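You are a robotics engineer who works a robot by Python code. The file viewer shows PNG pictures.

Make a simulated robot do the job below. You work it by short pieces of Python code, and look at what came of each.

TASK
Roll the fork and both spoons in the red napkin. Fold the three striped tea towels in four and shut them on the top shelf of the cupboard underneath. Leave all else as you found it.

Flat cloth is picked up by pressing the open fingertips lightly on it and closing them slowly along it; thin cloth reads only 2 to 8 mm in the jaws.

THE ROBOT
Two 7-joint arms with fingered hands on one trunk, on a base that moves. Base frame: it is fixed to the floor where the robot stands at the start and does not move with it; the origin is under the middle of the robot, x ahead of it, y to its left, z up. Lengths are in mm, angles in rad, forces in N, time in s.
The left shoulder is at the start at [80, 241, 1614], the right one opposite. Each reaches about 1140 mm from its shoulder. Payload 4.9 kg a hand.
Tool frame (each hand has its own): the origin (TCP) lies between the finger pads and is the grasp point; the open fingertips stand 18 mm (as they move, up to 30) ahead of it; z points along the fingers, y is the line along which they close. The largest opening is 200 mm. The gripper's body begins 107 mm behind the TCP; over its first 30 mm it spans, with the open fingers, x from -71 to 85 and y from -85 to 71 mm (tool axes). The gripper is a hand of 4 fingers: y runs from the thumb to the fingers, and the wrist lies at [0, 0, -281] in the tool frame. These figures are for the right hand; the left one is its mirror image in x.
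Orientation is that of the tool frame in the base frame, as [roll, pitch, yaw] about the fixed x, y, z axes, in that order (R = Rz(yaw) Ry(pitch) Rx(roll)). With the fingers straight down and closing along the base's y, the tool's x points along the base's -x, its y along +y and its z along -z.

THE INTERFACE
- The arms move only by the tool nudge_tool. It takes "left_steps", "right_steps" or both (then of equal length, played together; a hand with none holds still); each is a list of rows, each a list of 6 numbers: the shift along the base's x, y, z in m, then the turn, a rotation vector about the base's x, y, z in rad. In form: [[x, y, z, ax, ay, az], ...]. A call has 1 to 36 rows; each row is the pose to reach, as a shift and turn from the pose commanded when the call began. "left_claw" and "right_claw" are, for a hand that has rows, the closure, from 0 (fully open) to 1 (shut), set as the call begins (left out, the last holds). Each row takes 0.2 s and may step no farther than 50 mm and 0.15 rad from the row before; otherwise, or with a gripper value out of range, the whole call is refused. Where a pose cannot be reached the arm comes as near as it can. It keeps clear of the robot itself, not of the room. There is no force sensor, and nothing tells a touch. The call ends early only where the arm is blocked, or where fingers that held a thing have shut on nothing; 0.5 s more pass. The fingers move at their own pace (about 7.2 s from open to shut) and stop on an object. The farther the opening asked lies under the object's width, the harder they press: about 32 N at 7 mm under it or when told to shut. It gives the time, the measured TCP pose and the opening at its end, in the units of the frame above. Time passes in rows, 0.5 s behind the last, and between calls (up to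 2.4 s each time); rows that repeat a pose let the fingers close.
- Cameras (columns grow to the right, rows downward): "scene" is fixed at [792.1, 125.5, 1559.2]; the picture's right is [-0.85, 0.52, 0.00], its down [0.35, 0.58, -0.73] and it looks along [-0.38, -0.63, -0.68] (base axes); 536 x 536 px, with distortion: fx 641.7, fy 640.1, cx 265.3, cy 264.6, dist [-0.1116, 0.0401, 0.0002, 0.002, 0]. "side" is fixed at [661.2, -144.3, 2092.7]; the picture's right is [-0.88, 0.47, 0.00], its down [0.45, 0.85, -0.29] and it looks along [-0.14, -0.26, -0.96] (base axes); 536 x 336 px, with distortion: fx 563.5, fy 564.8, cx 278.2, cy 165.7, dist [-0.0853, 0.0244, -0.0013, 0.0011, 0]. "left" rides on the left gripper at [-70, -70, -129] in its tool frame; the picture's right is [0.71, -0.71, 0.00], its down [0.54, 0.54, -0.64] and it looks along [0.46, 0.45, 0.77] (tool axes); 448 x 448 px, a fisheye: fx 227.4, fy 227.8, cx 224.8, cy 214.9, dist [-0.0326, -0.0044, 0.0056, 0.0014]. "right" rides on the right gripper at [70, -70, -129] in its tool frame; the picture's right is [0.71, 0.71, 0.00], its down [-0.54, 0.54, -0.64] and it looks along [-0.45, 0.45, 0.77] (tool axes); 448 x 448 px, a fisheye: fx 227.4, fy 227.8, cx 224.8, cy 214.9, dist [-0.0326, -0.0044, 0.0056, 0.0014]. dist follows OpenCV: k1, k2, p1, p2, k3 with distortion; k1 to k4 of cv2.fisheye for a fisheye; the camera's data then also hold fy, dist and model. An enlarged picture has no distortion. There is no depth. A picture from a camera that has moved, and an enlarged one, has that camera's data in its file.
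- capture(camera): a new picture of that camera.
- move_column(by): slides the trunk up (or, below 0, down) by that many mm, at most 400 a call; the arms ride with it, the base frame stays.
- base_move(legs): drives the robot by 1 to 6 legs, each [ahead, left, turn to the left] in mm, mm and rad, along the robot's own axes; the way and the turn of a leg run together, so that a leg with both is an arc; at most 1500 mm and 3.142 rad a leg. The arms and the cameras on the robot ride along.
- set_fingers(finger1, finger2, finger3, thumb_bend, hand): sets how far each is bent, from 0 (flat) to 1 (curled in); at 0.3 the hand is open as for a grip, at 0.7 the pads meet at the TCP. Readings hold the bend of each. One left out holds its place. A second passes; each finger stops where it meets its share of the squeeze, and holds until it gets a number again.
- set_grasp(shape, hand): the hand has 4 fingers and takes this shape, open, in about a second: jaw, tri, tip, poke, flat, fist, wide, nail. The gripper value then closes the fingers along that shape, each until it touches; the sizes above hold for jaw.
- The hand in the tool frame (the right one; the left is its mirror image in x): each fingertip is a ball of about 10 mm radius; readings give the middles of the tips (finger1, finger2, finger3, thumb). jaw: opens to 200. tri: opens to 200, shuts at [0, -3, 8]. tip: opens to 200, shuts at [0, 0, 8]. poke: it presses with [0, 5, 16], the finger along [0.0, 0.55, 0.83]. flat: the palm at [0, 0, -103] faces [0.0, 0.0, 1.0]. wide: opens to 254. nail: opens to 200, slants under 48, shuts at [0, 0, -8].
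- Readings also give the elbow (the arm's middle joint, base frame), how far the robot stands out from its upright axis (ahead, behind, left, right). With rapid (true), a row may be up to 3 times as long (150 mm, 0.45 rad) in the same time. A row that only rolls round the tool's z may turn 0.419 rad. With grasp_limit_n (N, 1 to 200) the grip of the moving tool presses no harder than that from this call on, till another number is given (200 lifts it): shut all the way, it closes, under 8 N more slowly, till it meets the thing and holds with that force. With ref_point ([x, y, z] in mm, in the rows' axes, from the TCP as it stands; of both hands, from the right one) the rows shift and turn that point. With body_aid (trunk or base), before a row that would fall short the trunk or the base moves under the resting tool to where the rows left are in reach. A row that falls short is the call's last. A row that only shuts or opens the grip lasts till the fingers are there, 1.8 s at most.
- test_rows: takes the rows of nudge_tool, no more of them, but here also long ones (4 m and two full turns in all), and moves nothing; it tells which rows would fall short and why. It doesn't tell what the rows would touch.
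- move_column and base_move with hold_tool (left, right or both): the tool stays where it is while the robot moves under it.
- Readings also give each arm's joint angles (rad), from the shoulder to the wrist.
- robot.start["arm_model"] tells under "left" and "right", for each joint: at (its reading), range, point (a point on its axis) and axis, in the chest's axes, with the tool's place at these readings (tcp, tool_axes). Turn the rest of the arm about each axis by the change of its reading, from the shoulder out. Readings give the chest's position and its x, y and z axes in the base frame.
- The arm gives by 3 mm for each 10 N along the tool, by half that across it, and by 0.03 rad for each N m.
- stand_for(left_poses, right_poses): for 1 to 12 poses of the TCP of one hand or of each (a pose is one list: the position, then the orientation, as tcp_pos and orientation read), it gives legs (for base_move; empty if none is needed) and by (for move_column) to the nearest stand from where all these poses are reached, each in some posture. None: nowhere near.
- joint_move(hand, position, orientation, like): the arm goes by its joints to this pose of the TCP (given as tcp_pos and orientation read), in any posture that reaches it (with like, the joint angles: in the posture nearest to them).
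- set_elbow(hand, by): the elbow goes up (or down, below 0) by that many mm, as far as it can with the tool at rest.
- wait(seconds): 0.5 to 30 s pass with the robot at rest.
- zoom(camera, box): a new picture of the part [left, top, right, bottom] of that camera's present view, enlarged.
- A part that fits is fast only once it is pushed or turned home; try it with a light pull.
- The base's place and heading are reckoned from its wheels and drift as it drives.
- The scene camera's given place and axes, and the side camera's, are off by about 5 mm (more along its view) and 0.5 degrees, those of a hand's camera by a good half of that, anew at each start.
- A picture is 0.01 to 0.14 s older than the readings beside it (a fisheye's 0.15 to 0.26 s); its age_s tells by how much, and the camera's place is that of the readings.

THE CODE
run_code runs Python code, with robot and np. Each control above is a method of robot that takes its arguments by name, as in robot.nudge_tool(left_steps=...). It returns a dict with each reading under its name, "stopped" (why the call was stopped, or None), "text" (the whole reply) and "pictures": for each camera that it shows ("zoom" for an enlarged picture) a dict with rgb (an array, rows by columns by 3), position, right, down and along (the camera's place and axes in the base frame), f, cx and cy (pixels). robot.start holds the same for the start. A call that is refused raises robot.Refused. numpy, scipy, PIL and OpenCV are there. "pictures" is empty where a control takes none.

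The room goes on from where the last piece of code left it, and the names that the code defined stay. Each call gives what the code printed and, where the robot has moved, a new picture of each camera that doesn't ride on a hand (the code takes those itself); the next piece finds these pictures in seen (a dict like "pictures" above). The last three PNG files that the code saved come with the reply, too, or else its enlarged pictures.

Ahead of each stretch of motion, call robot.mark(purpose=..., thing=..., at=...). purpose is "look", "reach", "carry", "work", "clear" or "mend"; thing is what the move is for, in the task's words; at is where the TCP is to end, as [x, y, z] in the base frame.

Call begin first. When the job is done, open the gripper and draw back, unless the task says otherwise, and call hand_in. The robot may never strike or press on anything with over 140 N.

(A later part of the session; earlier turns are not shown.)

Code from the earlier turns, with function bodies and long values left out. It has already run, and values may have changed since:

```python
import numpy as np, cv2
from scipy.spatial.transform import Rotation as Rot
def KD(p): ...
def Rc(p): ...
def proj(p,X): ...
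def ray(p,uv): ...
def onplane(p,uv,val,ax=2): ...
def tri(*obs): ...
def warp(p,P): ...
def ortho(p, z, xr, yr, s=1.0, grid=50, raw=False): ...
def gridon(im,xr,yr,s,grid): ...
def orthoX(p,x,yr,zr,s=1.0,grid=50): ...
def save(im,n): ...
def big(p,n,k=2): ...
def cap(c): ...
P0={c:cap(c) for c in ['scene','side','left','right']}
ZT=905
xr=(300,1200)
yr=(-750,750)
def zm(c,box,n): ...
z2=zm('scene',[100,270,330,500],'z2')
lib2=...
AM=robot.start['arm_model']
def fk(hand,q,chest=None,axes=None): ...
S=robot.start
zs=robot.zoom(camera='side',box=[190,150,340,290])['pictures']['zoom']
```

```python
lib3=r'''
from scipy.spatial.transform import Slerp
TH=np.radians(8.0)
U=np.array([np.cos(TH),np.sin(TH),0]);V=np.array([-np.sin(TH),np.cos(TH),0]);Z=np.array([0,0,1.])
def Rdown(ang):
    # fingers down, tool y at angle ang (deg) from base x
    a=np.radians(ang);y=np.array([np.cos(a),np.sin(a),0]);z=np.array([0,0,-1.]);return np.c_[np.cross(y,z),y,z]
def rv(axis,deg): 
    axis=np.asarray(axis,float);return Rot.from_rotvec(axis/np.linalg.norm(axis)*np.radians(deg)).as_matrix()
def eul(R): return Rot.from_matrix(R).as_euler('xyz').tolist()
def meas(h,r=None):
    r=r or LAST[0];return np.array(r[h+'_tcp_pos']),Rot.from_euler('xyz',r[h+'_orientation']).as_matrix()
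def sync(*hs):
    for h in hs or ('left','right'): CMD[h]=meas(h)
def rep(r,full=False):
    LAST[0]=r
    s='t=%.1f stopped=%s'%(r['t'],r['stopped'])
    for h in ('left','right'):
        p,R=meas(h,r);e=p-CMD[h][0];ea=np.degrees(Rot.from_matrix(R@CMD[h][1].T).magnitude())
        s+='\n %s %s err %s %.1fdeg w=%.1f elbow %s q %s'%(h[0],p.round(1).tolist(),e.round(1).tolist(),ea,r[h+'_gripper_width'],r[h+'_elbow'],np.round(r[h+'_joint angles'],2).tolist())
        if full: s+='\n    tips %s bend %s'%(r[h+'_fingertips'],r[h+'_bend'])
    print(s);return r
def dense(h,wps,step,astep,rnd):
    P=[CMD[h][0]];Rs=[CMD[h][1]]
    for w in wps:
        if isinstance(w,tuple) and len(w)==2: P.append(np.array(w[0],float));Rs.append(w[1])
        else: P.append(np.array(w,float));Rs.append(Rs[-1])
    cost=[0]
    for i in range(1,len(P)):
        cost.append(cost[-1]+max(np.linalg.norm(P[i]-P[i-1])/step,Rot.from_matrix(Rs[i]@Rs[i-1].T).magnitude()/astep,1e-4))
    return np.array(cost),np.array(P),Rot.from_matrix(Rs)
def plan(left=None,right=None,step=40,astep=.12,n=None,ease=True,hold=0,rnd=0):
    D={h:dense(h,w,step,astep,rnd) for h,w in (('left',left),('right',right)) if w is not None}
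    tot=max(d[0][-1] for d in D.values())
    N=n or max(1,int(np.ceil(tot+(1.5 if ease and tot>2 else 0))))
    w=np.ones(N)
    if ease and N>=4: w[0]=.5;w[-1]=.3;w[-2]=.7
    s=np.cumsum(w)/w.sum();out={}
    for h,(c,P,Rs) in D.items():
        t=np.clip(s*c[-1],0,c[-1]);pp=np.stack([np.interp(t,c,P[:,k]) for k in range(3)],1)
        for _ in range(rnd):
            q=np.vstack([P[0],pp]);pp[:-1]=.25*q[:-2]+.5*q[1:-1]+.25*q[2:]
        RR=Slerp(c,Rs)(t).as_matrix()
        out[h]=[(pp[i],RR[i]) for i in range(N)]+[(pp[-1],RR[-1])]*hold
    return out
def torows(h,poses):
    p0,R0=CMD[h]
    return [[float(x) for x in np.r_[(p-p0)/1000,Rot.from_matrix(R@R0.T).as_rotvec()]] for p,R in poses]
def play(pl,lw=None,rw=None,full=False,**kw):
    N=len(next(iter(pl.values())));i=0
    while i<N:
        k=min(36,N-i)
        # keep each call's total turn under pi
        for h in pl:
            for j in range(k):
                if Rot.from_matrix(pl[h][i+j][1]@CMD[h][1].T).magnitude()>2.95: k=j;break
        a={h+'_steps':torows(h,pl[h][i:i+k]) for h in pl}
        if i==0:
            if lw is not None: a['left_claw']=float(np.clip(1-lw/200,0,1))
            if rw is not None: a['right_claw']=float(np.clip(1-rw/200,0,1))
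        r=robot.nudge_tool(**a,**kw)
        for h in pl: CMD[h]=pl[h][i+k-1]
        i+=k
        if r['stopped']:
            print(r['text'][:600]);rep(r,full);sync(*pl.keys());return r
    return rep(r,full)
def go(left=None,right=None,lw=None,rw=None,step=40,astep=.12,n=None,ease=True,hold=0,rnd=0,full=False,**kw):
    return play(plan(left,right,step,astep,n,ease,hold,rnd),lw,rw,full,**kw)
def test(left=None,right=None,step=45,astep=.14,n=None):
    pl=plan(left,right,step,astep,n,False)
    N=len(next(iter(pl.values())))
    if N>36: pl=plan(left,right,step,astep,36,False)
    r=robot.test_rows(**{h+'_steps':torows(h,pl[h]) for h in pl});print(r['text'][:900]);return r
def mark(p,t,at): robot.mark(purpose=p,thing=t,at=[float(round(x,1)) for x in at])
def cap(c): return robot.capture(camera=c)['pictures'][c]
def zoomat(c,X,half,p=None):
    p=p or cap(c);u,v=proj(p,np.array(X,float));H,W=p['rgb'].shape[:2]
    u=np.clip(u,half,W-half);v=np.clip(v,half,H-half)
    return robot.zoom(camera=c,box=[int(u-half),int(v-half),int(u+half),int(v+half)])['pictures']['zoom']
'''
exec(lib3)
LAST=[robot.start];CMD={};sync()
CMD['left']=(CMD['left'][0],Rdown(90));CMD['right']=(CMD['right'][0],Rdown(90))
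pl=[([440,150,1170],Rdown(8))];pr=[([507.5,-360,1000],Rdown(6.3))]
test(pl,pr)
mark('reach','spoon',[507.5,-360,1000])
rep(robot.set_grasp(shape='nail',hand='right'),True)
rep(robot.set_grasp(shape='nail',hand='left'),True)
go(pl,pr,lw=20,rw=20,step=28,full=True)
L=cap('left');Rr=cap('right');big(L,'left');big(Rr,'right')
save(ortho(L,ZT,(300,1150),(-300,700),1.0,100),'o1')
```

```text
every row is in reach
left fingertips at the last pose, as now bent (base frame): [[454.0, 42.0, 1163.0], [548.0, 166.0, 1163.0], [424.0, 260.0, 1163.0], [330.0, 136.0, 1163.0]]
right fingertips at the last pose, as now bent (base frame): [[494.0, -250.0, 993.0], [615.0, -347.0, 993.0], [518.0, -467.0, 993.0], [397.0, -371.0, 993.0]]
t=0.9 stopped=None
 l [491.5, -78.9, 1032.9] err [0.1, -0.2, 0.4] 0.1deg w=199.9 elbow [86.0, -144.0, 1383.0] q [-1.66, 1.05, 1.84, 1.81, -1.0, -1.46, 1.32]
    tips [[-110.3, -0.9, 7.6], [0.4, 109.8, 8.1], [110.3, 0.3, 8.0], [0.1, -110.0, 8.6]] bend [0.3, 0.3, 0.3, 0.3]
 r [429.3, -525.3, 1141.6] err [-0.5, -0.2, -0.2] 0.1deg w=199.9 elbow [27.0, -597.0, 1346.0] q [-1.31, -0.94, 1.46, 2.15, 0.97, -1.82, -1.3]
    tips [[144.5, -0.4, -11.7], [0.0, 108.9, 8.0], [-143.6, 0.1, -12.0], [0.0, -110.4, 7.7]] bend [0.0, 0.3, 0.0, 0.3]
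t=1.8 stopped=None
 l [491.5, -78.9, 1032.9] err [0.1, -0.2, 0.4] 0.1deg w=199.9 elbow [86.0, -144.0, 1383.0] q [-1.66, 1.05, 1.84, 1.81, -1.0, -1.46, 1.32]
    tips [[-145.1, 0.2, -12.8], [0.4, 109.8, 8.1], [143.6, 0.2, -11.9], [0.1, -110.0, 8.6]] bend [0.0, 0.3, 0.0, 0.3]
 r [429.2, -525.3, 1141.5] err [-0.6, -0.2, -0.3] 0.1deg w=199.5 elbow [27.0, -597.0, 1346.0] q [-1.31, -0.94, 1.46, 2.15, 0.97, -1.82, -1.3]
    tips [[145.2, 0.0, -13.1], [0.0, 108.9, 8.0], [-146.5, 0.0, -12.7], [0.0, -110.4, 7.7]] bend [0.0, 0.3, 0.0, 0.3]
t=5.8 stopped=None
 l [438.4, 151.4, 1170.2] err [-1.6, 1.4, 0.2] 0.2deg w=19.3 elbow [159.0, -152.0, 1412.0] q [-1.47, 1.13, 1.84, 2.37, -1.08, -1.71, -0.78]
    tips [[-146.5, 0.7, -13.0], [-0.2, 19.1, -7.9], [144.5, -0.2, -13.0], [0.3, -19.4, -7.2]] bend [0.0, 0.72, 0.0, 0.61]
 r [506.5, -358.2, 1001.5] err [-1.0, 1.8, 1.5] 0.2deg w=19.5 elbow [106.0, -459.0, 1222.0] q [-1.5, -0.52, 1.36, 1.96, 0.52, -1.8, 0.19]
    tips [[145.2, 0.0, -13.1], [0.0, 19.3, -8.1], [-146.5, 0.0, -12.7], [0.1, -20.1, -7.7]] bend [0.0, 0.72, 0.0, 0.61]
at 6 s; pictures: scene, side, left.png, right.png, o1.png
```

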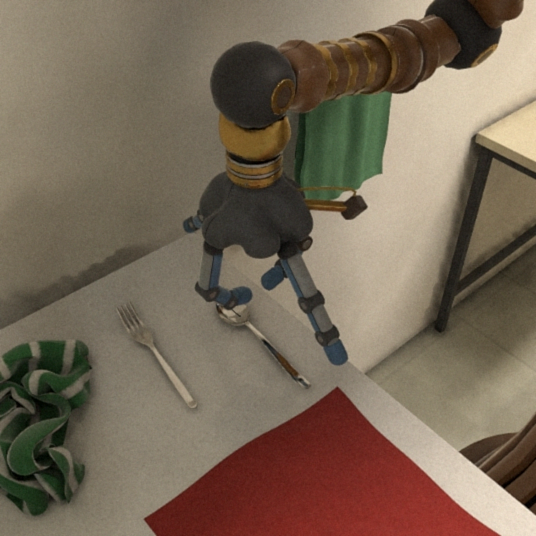

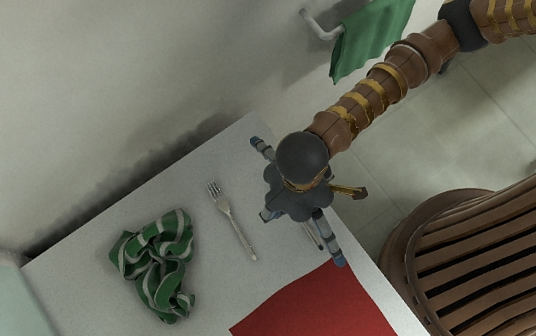

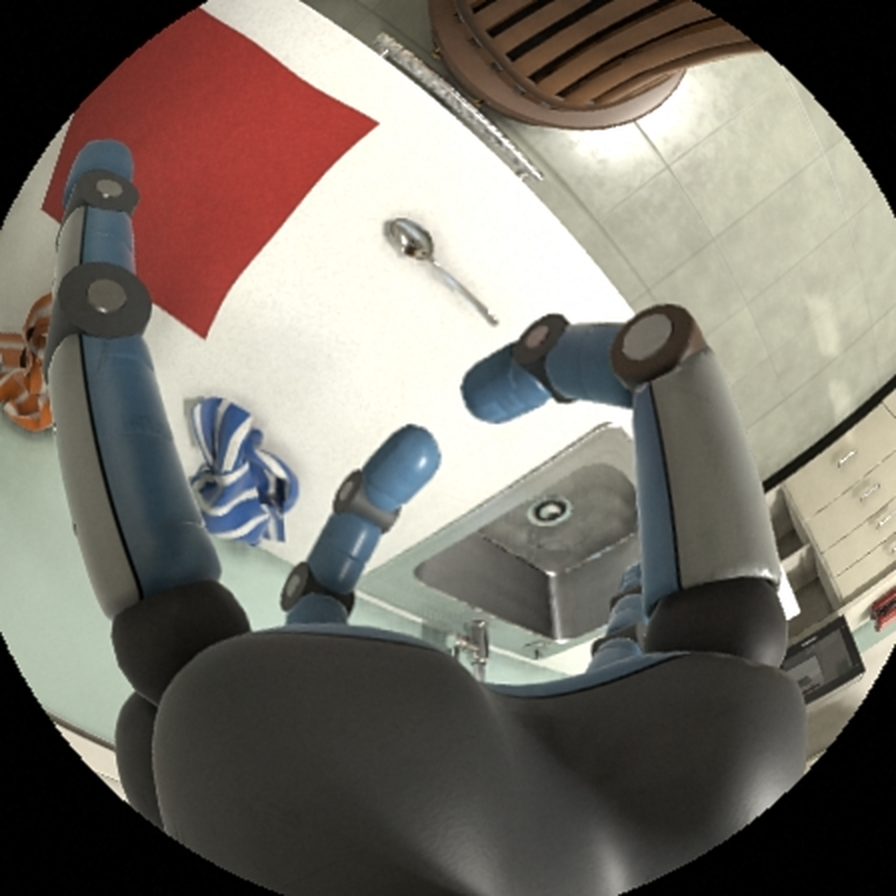

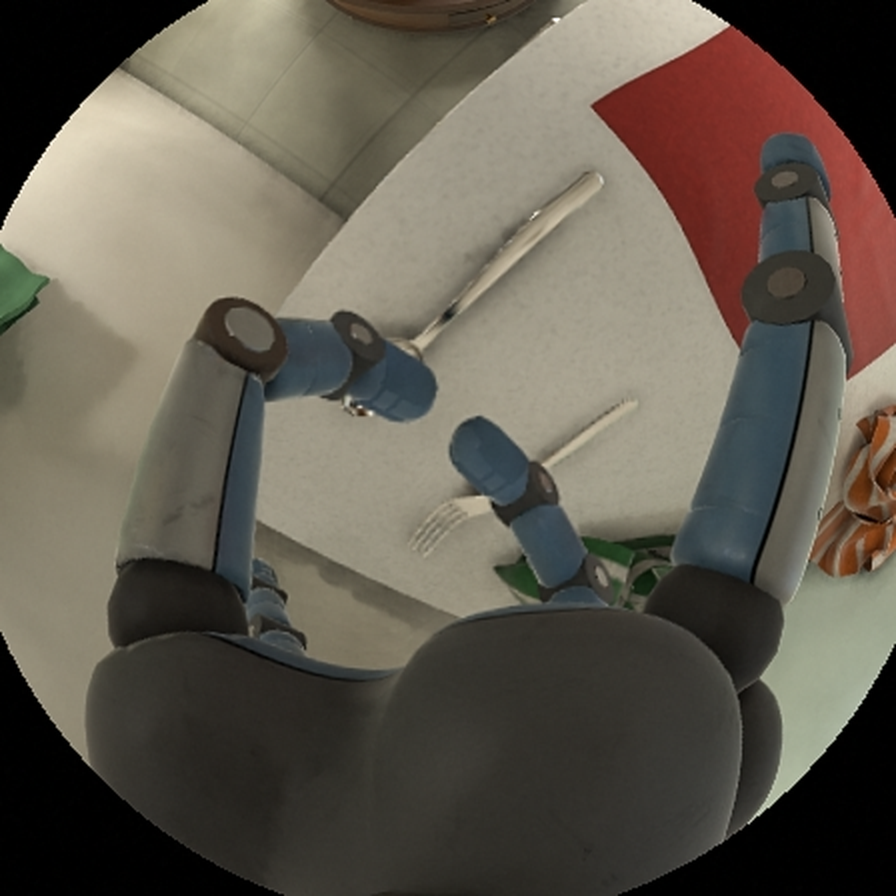

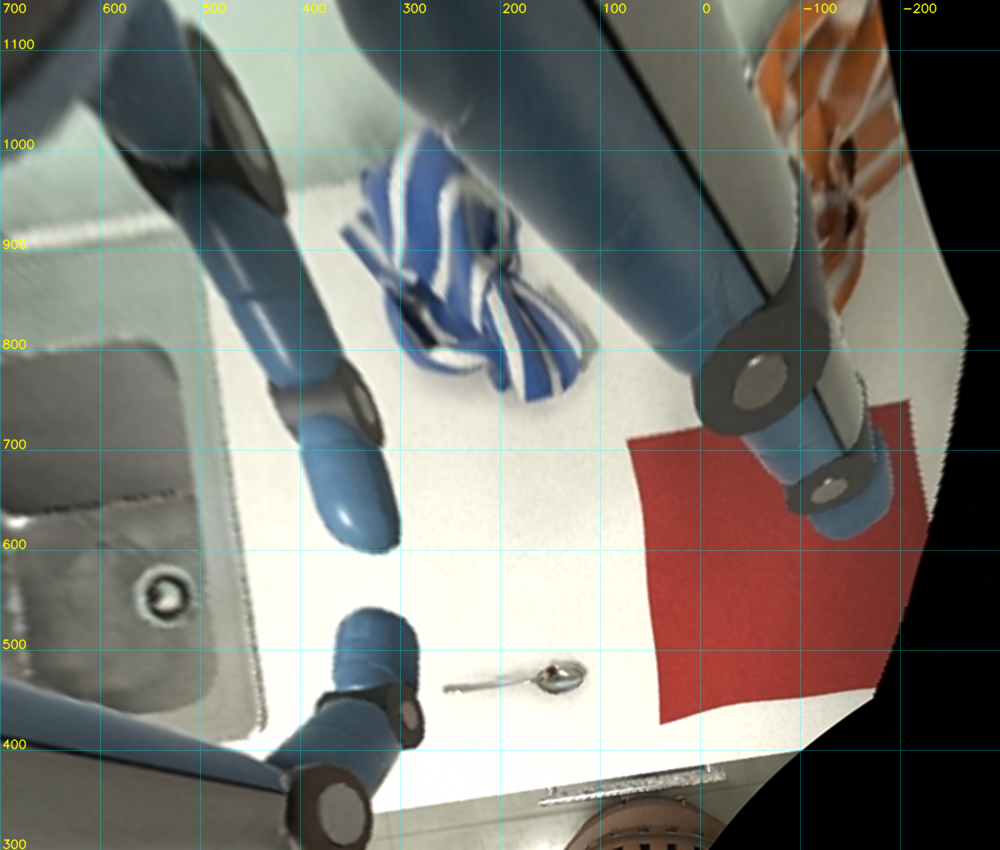

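```python
zl=zoomat('left',[465,185,908],45,L)
save(ortho(zl,908,(410,520),(100,280),5,20),'o1')
zr=zoomat('right',[510,-320,908],90,Rr)
save(ortho(zr,908,(450,560),(-450,-210),4.5,20),'o2')
def corner(p,X,half=12):
    u,v=proj(p,np.array(X,float));return u,v
print('nk near right',tri((P0['left'],(340.8,79.5)),(Rr,(295.5,52.5)),(P0['right'],(305,222.5))))
print('nk near left',tri((P0['left'],(200,226)),(L,(189,61.5))))
print('nk far left',tri((P0['left'],(44,133)),(L,(102.5,169))))
print('fork end',tri((Rr,(318.5,201)),(P0['right'],(231,246)),(P0['scene'],(194,407))))
```

```text
nk near right (array([ 461.1, -237.4,  907.6]), [1.5, 0.4, 1.4])
nk near left (array([424.8,  40.6, 912.3]), [0.8, 0.8])
nk far left (array([703.1,  74.2, 911.3]), [0.3, 0.3])
fork end (array([ 631.6, -302.8,  907.7]), [0.8, 0.4, 0.5])
at 6 s; pictures: o1.png, o2.png
```

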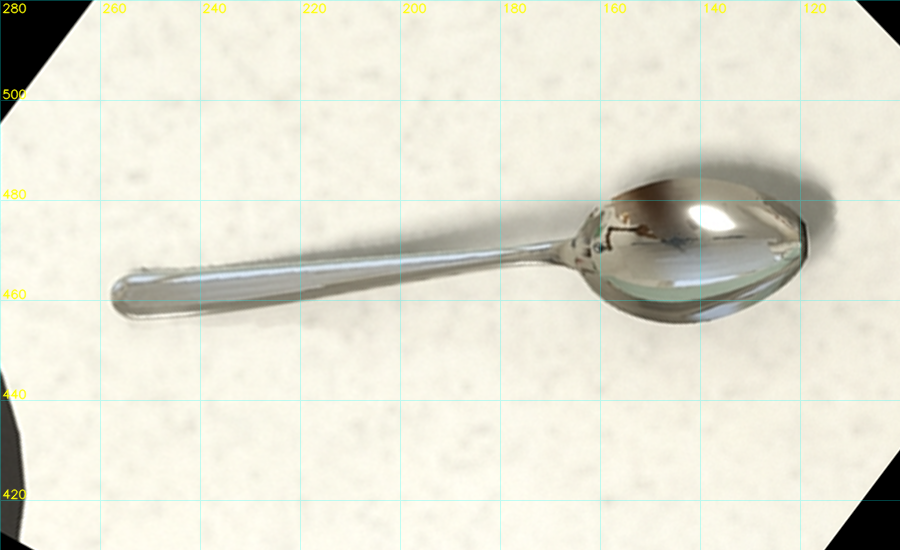

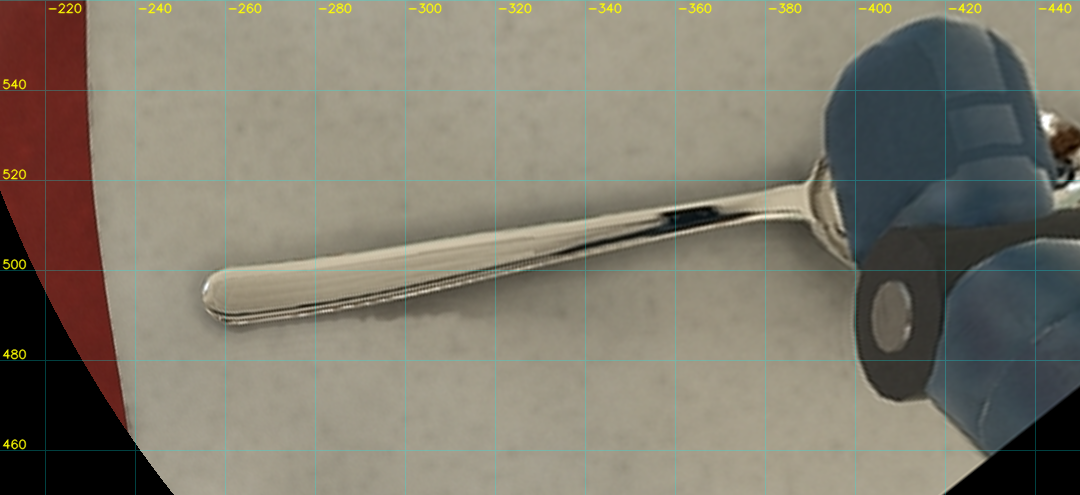

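```python
mark('reach','spoon',[508.3,-359,907])
go(right=[([509,-360.5,930],Rdown(7)),[509,-360.5,907]],step=18,full=True)
Rr=cap('right');zr=zoomat('right',LAST[0]['right_tcp_pos'],60,Rr);big(zr,'z')
zc=zoomat('scene',LAST[0]['right_tcp_pos'],50);big(zc,'z2',1)
```

```text
t=7.7 stopped=None
 l [438.2, 151.4, 1170.1] err [-1.8, 1.4, 0.1] 0.3deg w=19.3 elbow [159.0, -152.0, 1413.0] q [-1.47, 1.13, 1.84, 2.37, -1.08, -1.71, -0.78]
    tips [[-146.5, 0.7, -13.0], [-0.2, 19.1, -7.9], [145.6, 0.6, -13.0], [0.3, -19.4, -7.2]] bend [0.0, 0.72, 0.0, 0.61]
 r [507.8, -359.1, 910.7] err [-1.2, 1.4, 3.7] 0.2deg w=21.8 elbow [100.0, -442.0, 1213.0] q [-1.47, -0.49, 1.28, 1.77, 0.46, -1.61, 0.13]
    tips [[145.2, 0.0, -13.1], [-1.0, 19.2, -8.6], [-146.5, 0.0, -12.7], [-0.4, -18.6, -9.3]] bend [0.0, 0.72, 0.0, 0.61]
at 8 s; pictures: scene, side, z.png, z2.png
```

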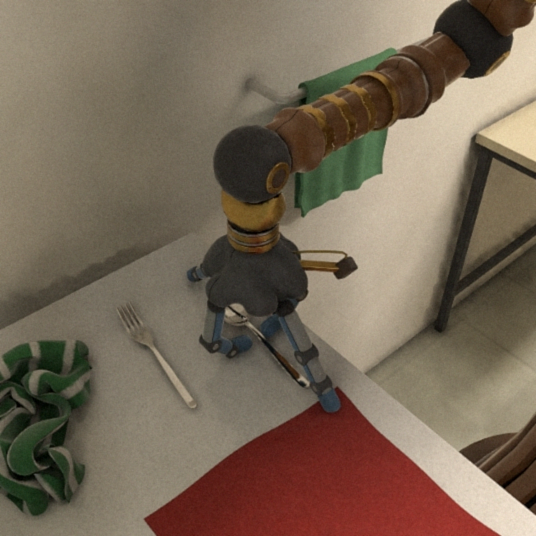

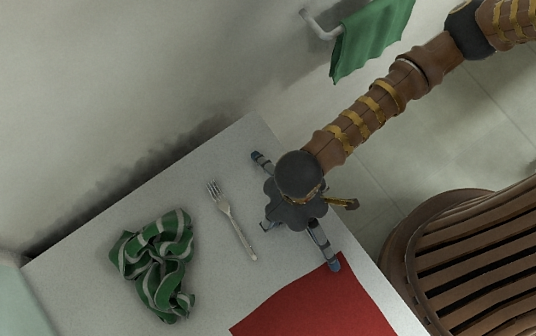

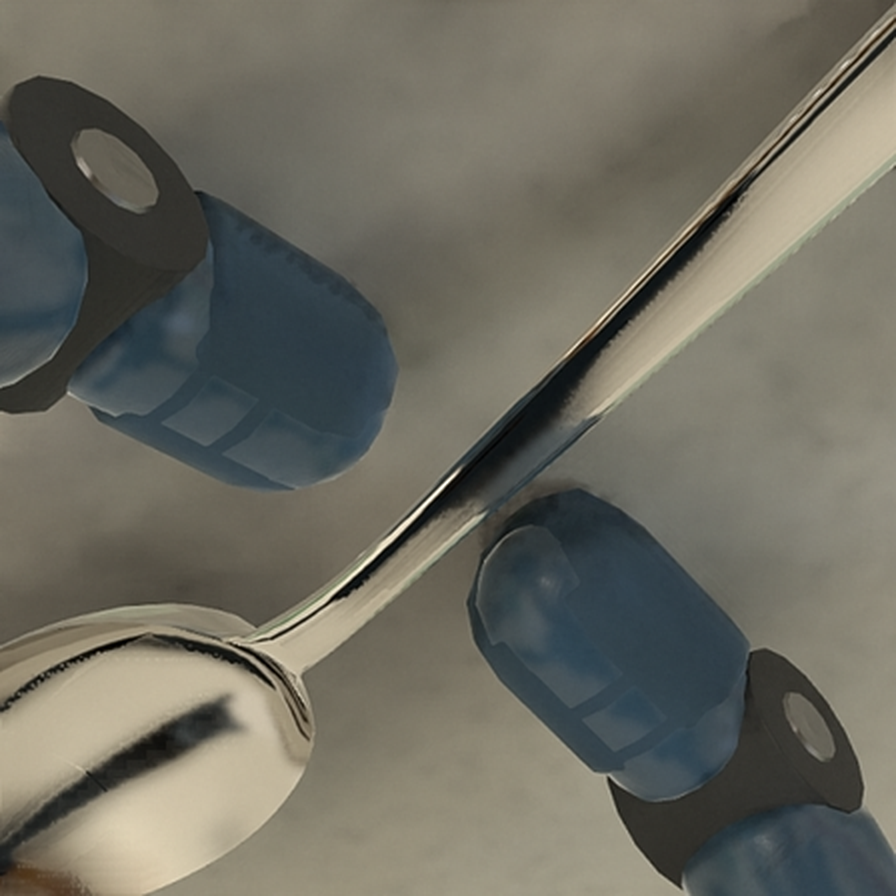

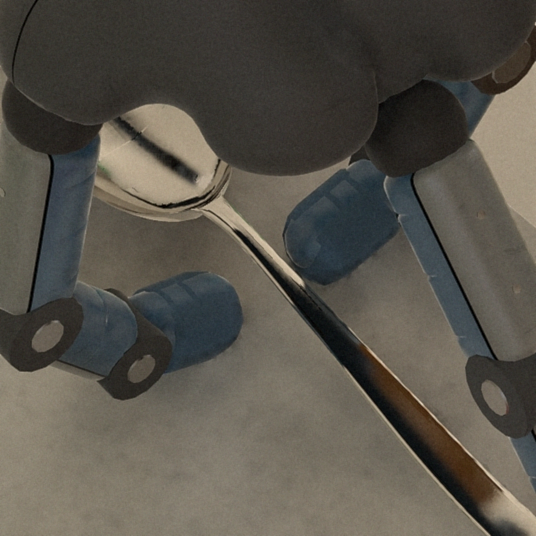

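```python
mark('reach','spoon',[508.3,-359,909])
go(right=[[509,-360.5,908.5]],rw=0,n=1,hold=2,grasp_limit_n=6,full=True)
mark('carry','spoon',[509,-360.5,955])
go(right=[[509,-360.5,950]],step=9,ease=False,full=True)
Rr=cap('right');big(Rr,'right')
zc=zoomat('scene',LAST[0]['right_tcp_pos'],110);big(zc,'z2',1)
```

```text
t=8.8 stopped=None
 l [438.4, 151.3, 1170.2] err [-1.6, 1.3, 0.2] 0.3deg w=19.3 elbow [159.0, -153.0, 1413.0] q [-1.47, 1.13, 1.84, 2.37, -1.08, -1.71, -0.78]
    tips [[-146.5, 0.7, -13.0], [-0.2, 19.1, -7.9], [145.6, 0.6, -13.0], [0.3, -19.4, -7.2]] bend [0.0, 0.72, 0.0, 0.61]
 r [508.0, -359.0, 911.6] err [-1.0, 1.5, 3.1] 0.2deg w=0.0 elbow [100.0, -442.0, 1213.0] q [-1.47, -0.48, 1.28, 1.77, 0.46, -1.61, 0.13]
    tips [[145.2, 0.0, -13.1], [-0.2, 9.1, -8.1], [-146.5, 0.0, -12.7], [0.3, -7.8, -8.0]] bend [0.0, 0.75, 0.0, 0.65]
t=10.3 stopped=None
 l [438.6, 151.1, 1170.2] err [-1.4, 1.1, 0.2] 0.3deg w=19.3 elbow [159.0, -152.0, 1413.0] q [-1.47, 1.13, 1.84, 2.37, -1.08, -1.71, -0.78]
    tips [[-146.5, 0.7, -13.0], [-0.2, 19.1, -7.9], [145.6, 0.6, -13.0], [0.3, -19.4, -7.2]] bend [0.0, 0.72, 0.0, 0.61]
 r [507.7, -359.4, 951.5] err [-1.3, 1.1, 1.5] 0.2deg w=0.0 elbow [101.0, -451.0, 1219.0] q [-1.48, -0.51, 1.31, 1.86, 0.49, -1.7, 0.15]
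    tips [[129.6, 0.0, -0.9], [0.0, 7.9, -8.3], [-129.6, -0.2, -1.9], [0.3, -7.8, -8.0]] bend [0.16, 0.75, 0.16, 0.65]
at 10 s; pictures: scene, side, right.png, z2.png
```

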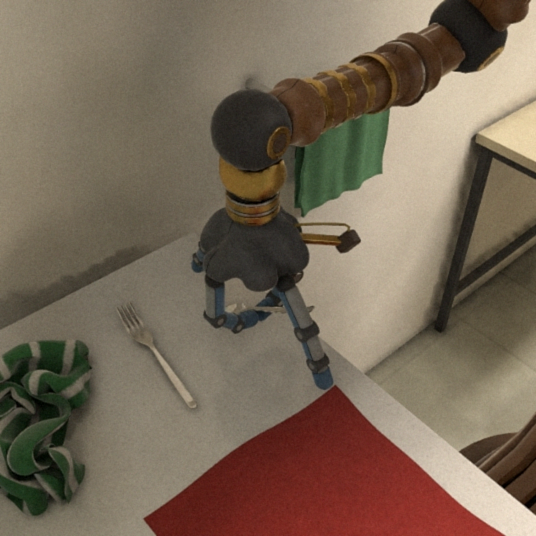

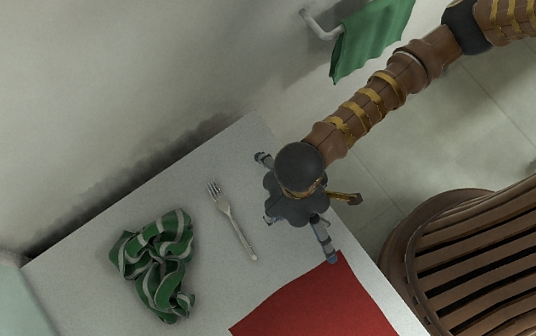

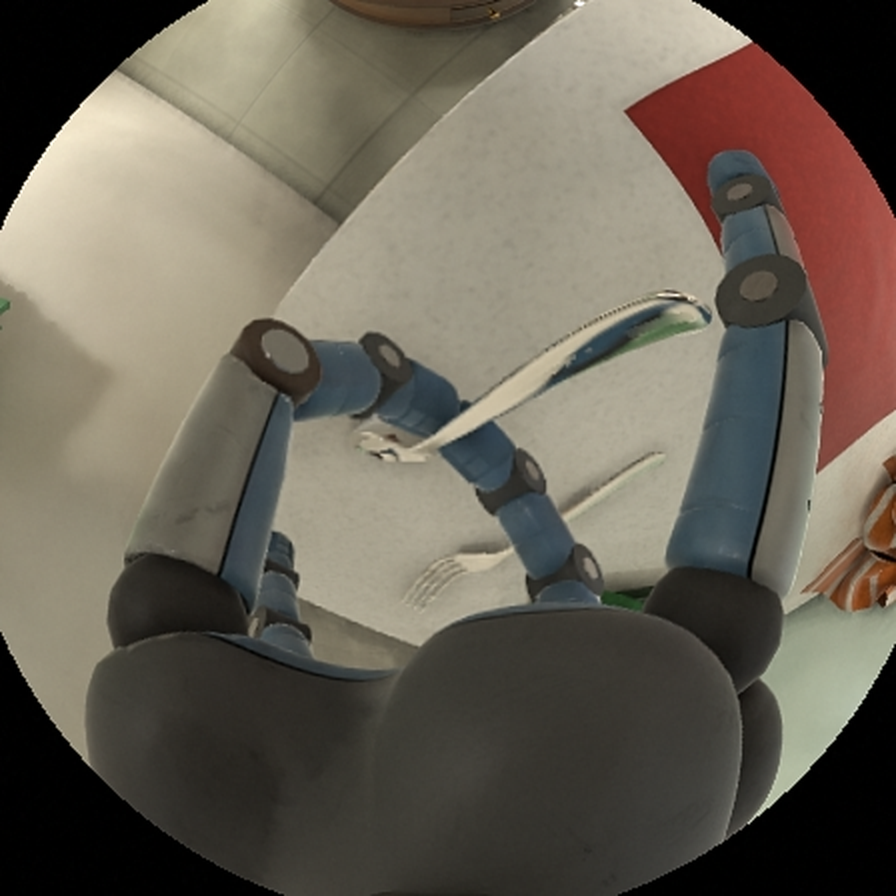

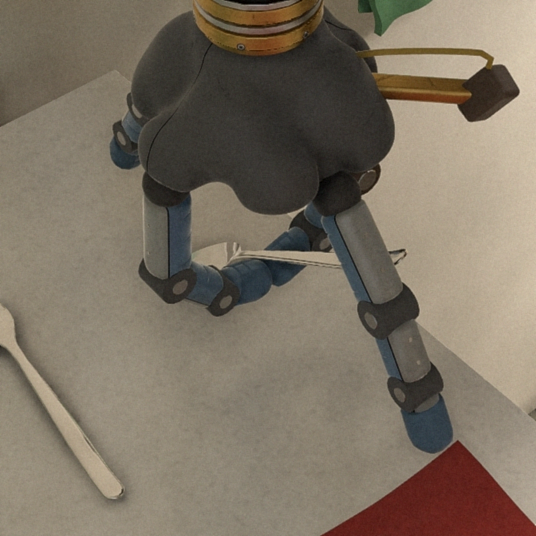

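```python
print('handle end',tri((Rr,(352,155)),(zc,(406,256))))
print('neck',tri((Rr,(210,225)),(zc,(238,252))))
zr=zoomat('right',np.array(LAST[0]['right_tcp_pos'])+[0,-20,0],60,Rr);big(zr,'z')
zs=zoomat('side',LAST[0]['right_tcp_pos'],70);big(zs,'z2',2)
```

```text
handle end (array([ 477.4, -281. , 1015.9]), [0.4, 0.4])
neck (array([ 515.3, -379.7,  951.1]), [0.6, 0.6])
at 10 s; pictures: z.png, z2.png
```

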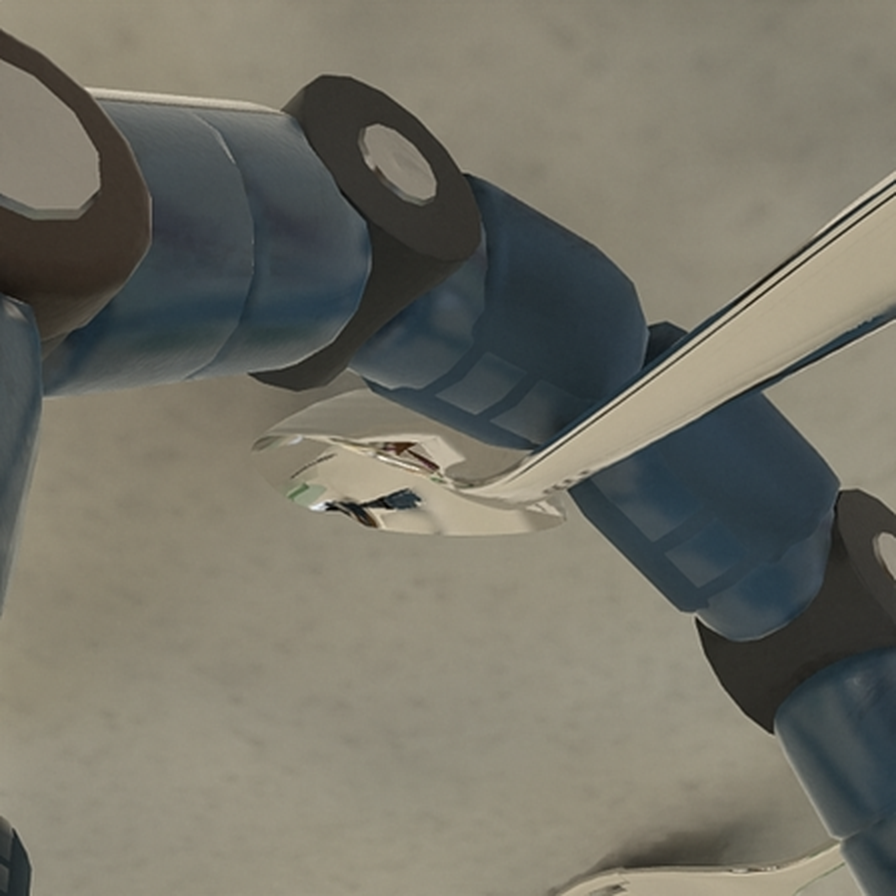

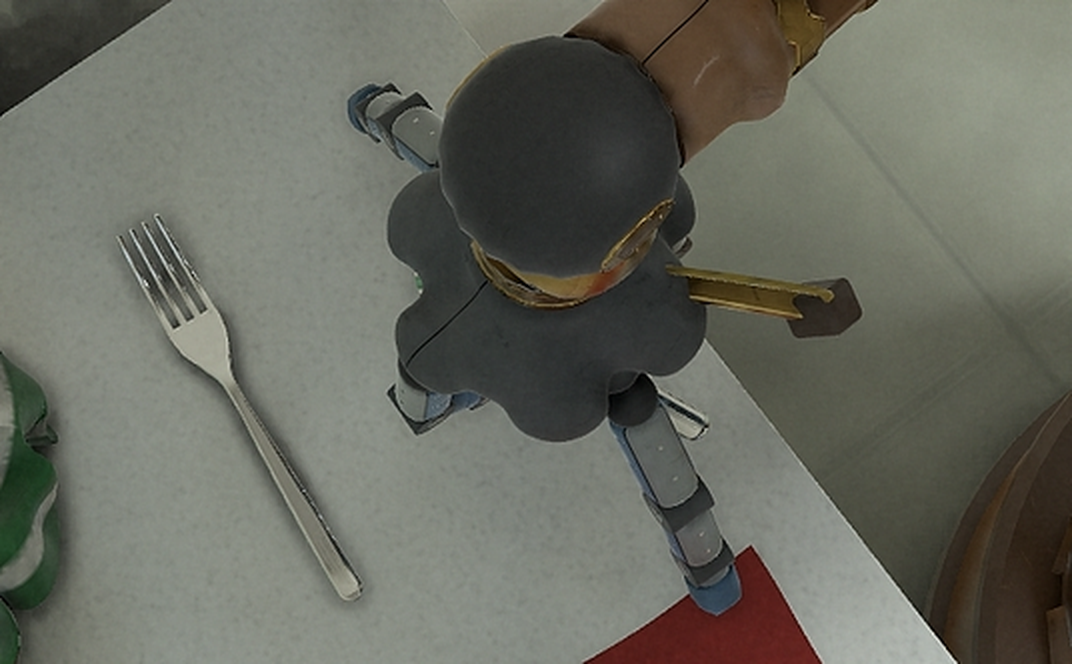

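```python
mark('mend','spoon',[509,-360.5,913])
go(right=[[509,-360.5,912]],step=10,ease=False)
go(right=[[509,-360.5,911]],rw=30,n=1,hold=2)
go(right=[([508,-356,975],Rdown(20))],step=25)
rep(robot.set_grasp(shape='jaw',hand='right'),True)
Rr=cap('right');zr=zoomat('right',[510,-340,912],90,Rr)
save(ortho(zr,918,(450,560),(-450,-210),4.5,20),'o2')
zc=zoomat('scene',[510,-340,912],90);save(ortho(zc,918,(450,560),(-450,-210),4.5,20),'o1')
```

```text
t=11.6 stopped=None
 l [438.1, 151.5, 1170.2] err [-1.9, 1.5, 0.2] 0.3deg w=19.3 elbow [159.0, -152.0, 1413.0] q [-1.47, 1.13, 1.84, 2.37, -1.08, -1.71, -0.78]
 r [507.9, -358.5, 916.0] err [-1.1, 2.0, 4.0] 0.2deg w=0.0 elbow [100.0, -444.0, 1215.0] q [-1.47, -0.49, 1.28, 1.78, 0.47, -1.62, 0.13]
t=12.7 stopped=None
 l [438.4, 150.9, 1170.4] err [-1.6, 0.9, 0.4] 0.3deg w=19.3 elbow [159.0, -153.0, 1413.0] q [-1.47, 1.13, 1.84, 2.37, -1.08, -1.71, -0.78]
 r [507.7, -359.4, 912.4] err [-1.3, 1.1, 1.4] 0.1deg w=30.4 elbow [100.0, -443.0, 1214.0] q [-1.47, -0.49, 1.28, 1.77, 0.47, -1.61, 0.13]
t=14.0 stopped=None
 l [438.5, 151.2, 1170.2] err [-1.5, 1.2, 0.2] 0.3deg w=19.3 elbow [159.0, -152.0, 1413.0] q [-1.47, 1.13, 1.84, 2.37, -1.08, -1.71, -0.78]
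 r [506.9, -355.1, 976.2] err [-1.1, 0.9, 1.2] 0.2deg w=30.4 elbow [109.0, -479.0, 1235.0] q [-1.52, -0.58, 1.3, 1.91, 0.56, -1.71, 0.01]
t=14.9 stopped=None
 l [438.6, 151.1, 1170.2] err [-1.4, 1.1, 0.2] 0.3deg w=19.3 elbow [159.0, -152.0, 1413.0] q [-1.47, 1.13, 1.84, 2.37, -1.08, -1.71, -0.78]
    tips [[-146.5, 0.7, -13.0], [-0.2, 19.1, -7.9], [145.6, 0.6, -13.0], [0.3, -19.4, -7.2]] bend [0.0, 0.72, 0.0, 0.61]
 r [506.8, -355.0, 976.0] err [-1.2, 1.0, 1.0] 0.1deg w=194.2 elbow [109.0, -478.0, 1234.0] q [-1.52, -0.58, 1.3, 1.91, 0.56, -1.71, 0.01]
    tips [[111.2, 0.2, 8.5], [0.0, 106.7, 9.2], [-111.7, 0.5, 8.3], [0.0, -109.8, 9.1]] bend [0.29, 0.31, 0.28, 0.32]
at 15 s; pictures: scene, side, o2.png, o1.png
```

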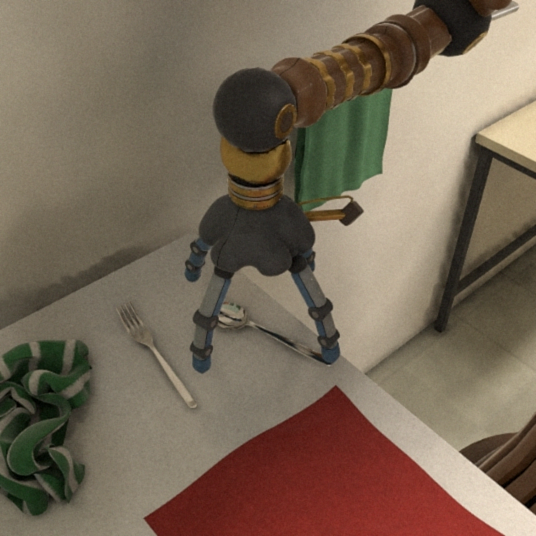

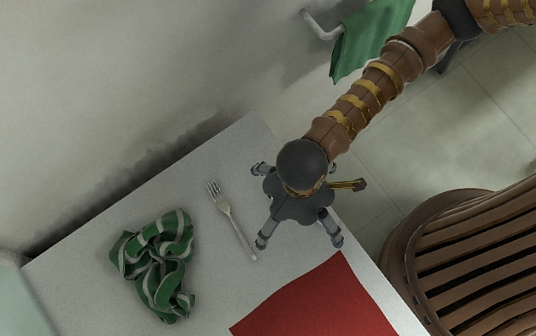

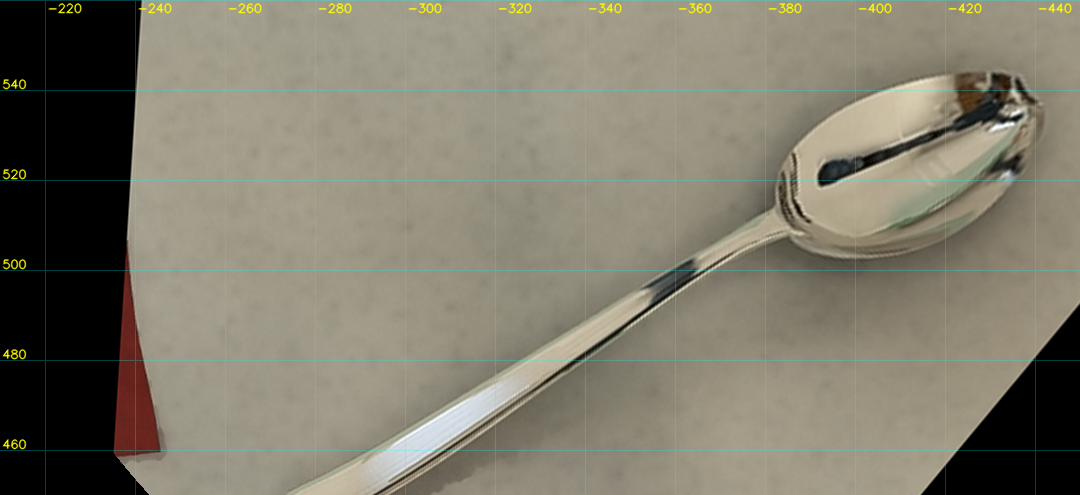

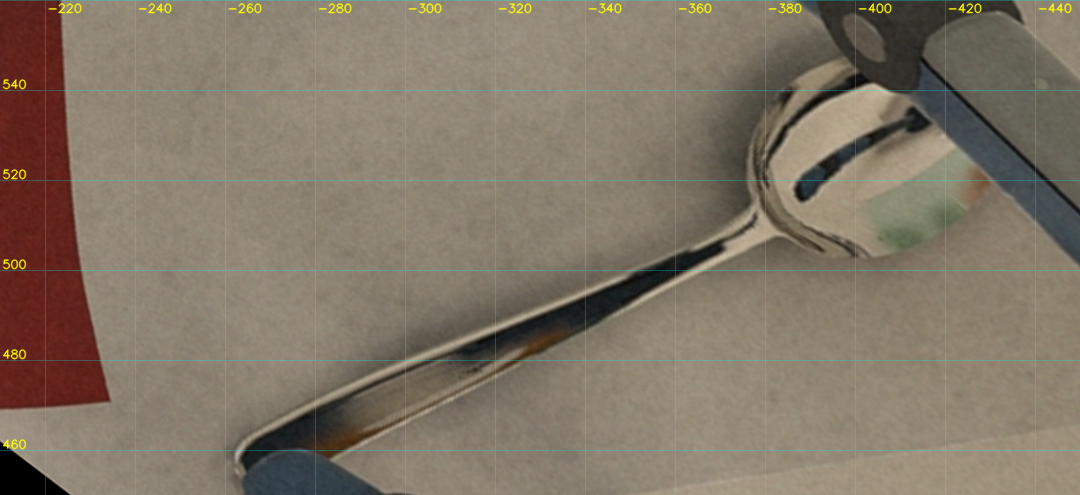

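```python
def px(p,X): return proj(p,np.array(X,float))
print(tri((zr,px(zr,[511,-383,918])),(zc,px(zc,[511,-380,918]))))
zr2=zoomat('right',[470,-300,912],70,Rr);big(zr2,'z')
save(ortho(zr2,911,(420,530),(-400,-230),5,20),'o2')
print(Rr['position'])
```

```text
(array([ 510.8, -382. ,  917.2]), [1.2, 1.2])
[ 417.  -313.3 1104.1]
at 15 s; pictures: z.png, o2.png
```

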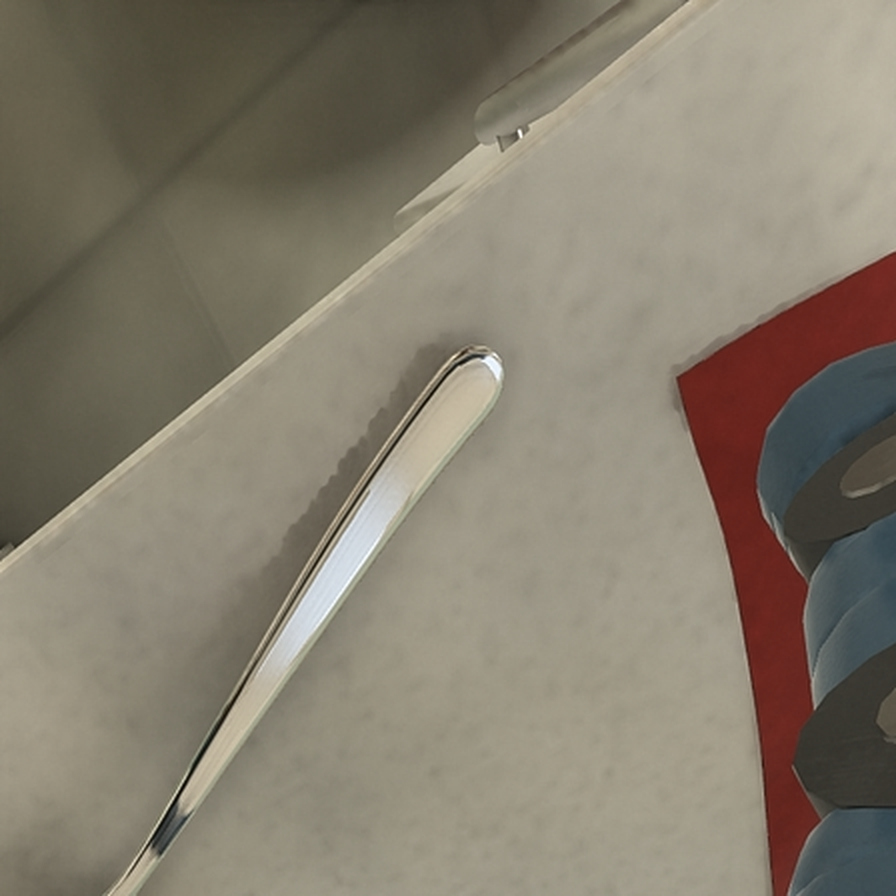

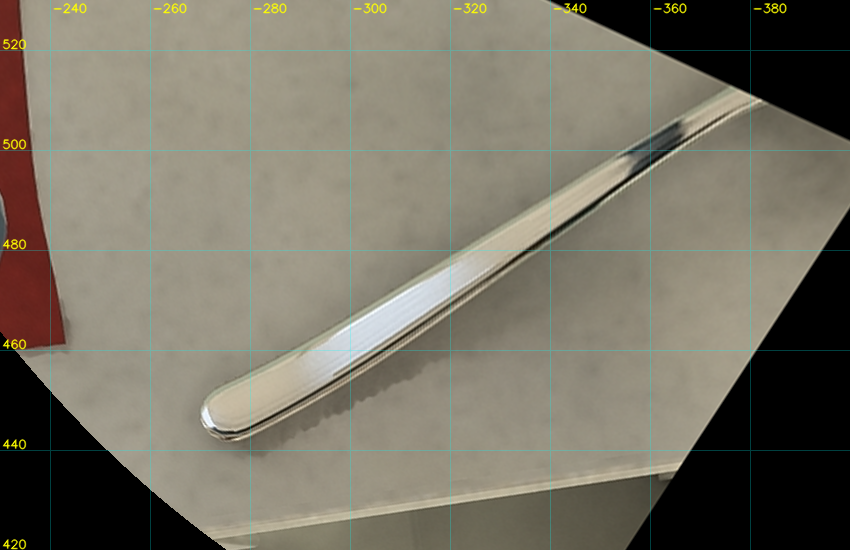

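```python
def rep(r,full=False,hs=None):
    LAST[0]=r
    s='t=%.1f stopped=%s'%(r['t'],r['stopped'])
    for h in hs or ACT:
        p,R=meas(h,r);e=p-CMD[h][0];ea=np.degrees(Rot.from_matrix(R@CMD[h][1].T).magnitude())
        s+='\n %s %s err %s %.1fdeg w=%.1f elbow %s q %s'%(h[0],p.round(1).tolist(),e.round(1).tolist(),ea,r[h+'_gripper_width'],r[h+'_elbow'],np.round(r[h+'_joint angles'],2).tolist())
        if full: s+='\n    tips %s bend %s'%(r[h+'_fingertips'],r[h+'_bend'])
    print(s);return r
ACT=['right']
mark('mend','spoon',[497.7,-361,931])
go(right=[([498.3,-362,958],Rdown(-15.5))],rw=38,astep=.07,full=True)
```

```text
t=17.6 stopped=None
 r [497.4, -359.9, 959.3] err [-0.9, 2.1, 1.3] 0.4deg w=44.5 elbow [85.0, -410.0, 1199.0] q [-1.36, -0.4, 1.3, 1.9, 0.39, -1.77, 0.43]
    tips [[29.1, -0.4, 7.5], [0.1, 29.2, 8.4], [-30.3, -0.5, 7.8], [-0.3, -32.8, 8.2]] bend [0.62, 0.62, 0.62, 0.6]
at 18 s; pictures: scene, side
```

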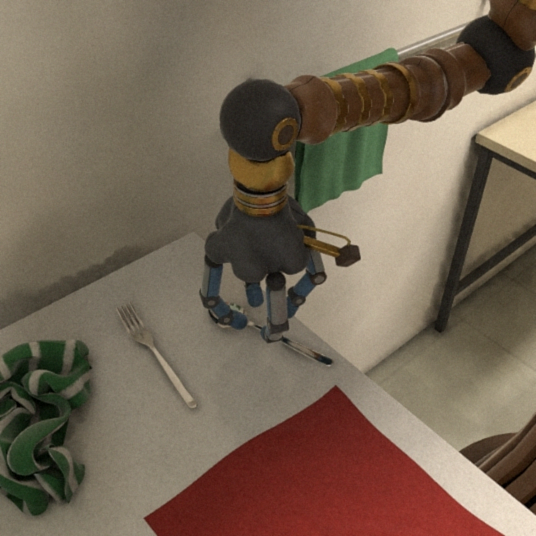

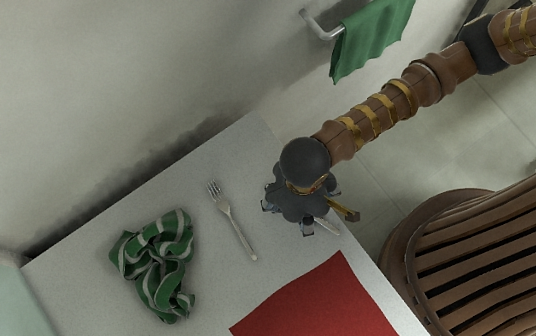

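```python
go(right=[[498.3,-362,927]],step=12,full=True)
go(right=[[498.3,-362,927]],rw=0,n=1,hold=3,grasp_limit_n=12,full=True)
Rr=cap('right');zr=zoomat('right',LAST[0]['right_tcp_pos'],70,Rr);big(zr,'z')
mark('carry','spoon',[498.3,-362,955])
go(right=[[498.3,-362,955]],step=9,ease=False,full=True)
Rr=cap('right');big(Rr,'right')
zc=zoomat('scene',LAST[0]['right_tcp_pos'],110);big(zc,'z2',1)
```

```text
t=19.4 stopped=None
 r [496.9, -360.7, 929.6] err [-1.4, 1.3, 2.6] 0.3deg w=37.8 elbow [83.0, -410.0, 1198.0] q [-1.35, -0.4, 1.27, 1.83, 0.39, -1.7, 0.43]
    tips [[29.1, -0.4, 7.5], [0.3, 28.2, 7.8], [-28.2, -0.5, 8.4], [0.0, -28.5, 7.9]] bend [0.63, 0.63, 0.63, 0.62]
t=22.1 stopped=None
 r [498.1, -360.5, 929.7] err [-0.2, 1.5, 2.7] 0.4deg w=4.6 elbow [83.0, -410.0, 1198.0] q [-1.35, -0.4, 1.27, 1.84, 0.39, -1.69, 0.43]
    tips [[10.3, -1.3, 8.7], [0.4, 9.1, 8.2], [-8.6, -1.1, 8.6], [0.3, -13.2, 7.5]] bend [0.7, 0.7, 0.7, 0.68]
t: 23.4
left_tcp_pos: [438.8, 151.1, 1170.2]
left_orientation: [-3.138, -0.004, 1.712]
left_gripper_width: 19.3
left_shape: nail
left_bend: [0.0, 0.72, 0.0, 0.61]
left_fingertips: [[-146.5, 0.7, -13.0], [-0.2, 19.1, -7.9], [145.6, 0.6, -13.0], [0.3, -19.4, -7.2]]
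left_joint angles: [-1.473, 1.127, 1.838, 2.372, -1.077, -1.714, -0.782]
left_elbow: [159.0, -153.0, 1413.0]
right_tcp_pos: [497.1, -360.2, 953.3]
right_orientation: [-3.14, -0.004, 1.307]
right_gripper_width: 0.0
right_shape: jaw
right_bend: [0.69, 0.69, 0.7, 0.7]
right_fingertips: [[8.5, 0.2, 9.9], [-0.9, 9.4, 10.3], [-9.7, 0.3, 10.
t=23.4 stopped=stopped in row 4 (right hand): the held thing left the tool; the commanded pose is now the measured one
 r [497.1, -360.2, 953.3] err [-1.2, 1.8, -1.7] 0.5deg w=0.0 elbow [84.0, -410.0, 1198.0] q [-1.36, -0.4, 1.29, 1.89, 0.39, -1.75, 0.43]
    tips [[8.5, 0.2, 9.9], [-0.9, 9.4, 10.3], [-9.7, 0.3, 10.0], [-0.1, -10.8, 8.5]] bend [0.69, 0.69, 0.7, 0.7]
at 24 s; pictures: scene, side, z.png, right.png, z2.png
```

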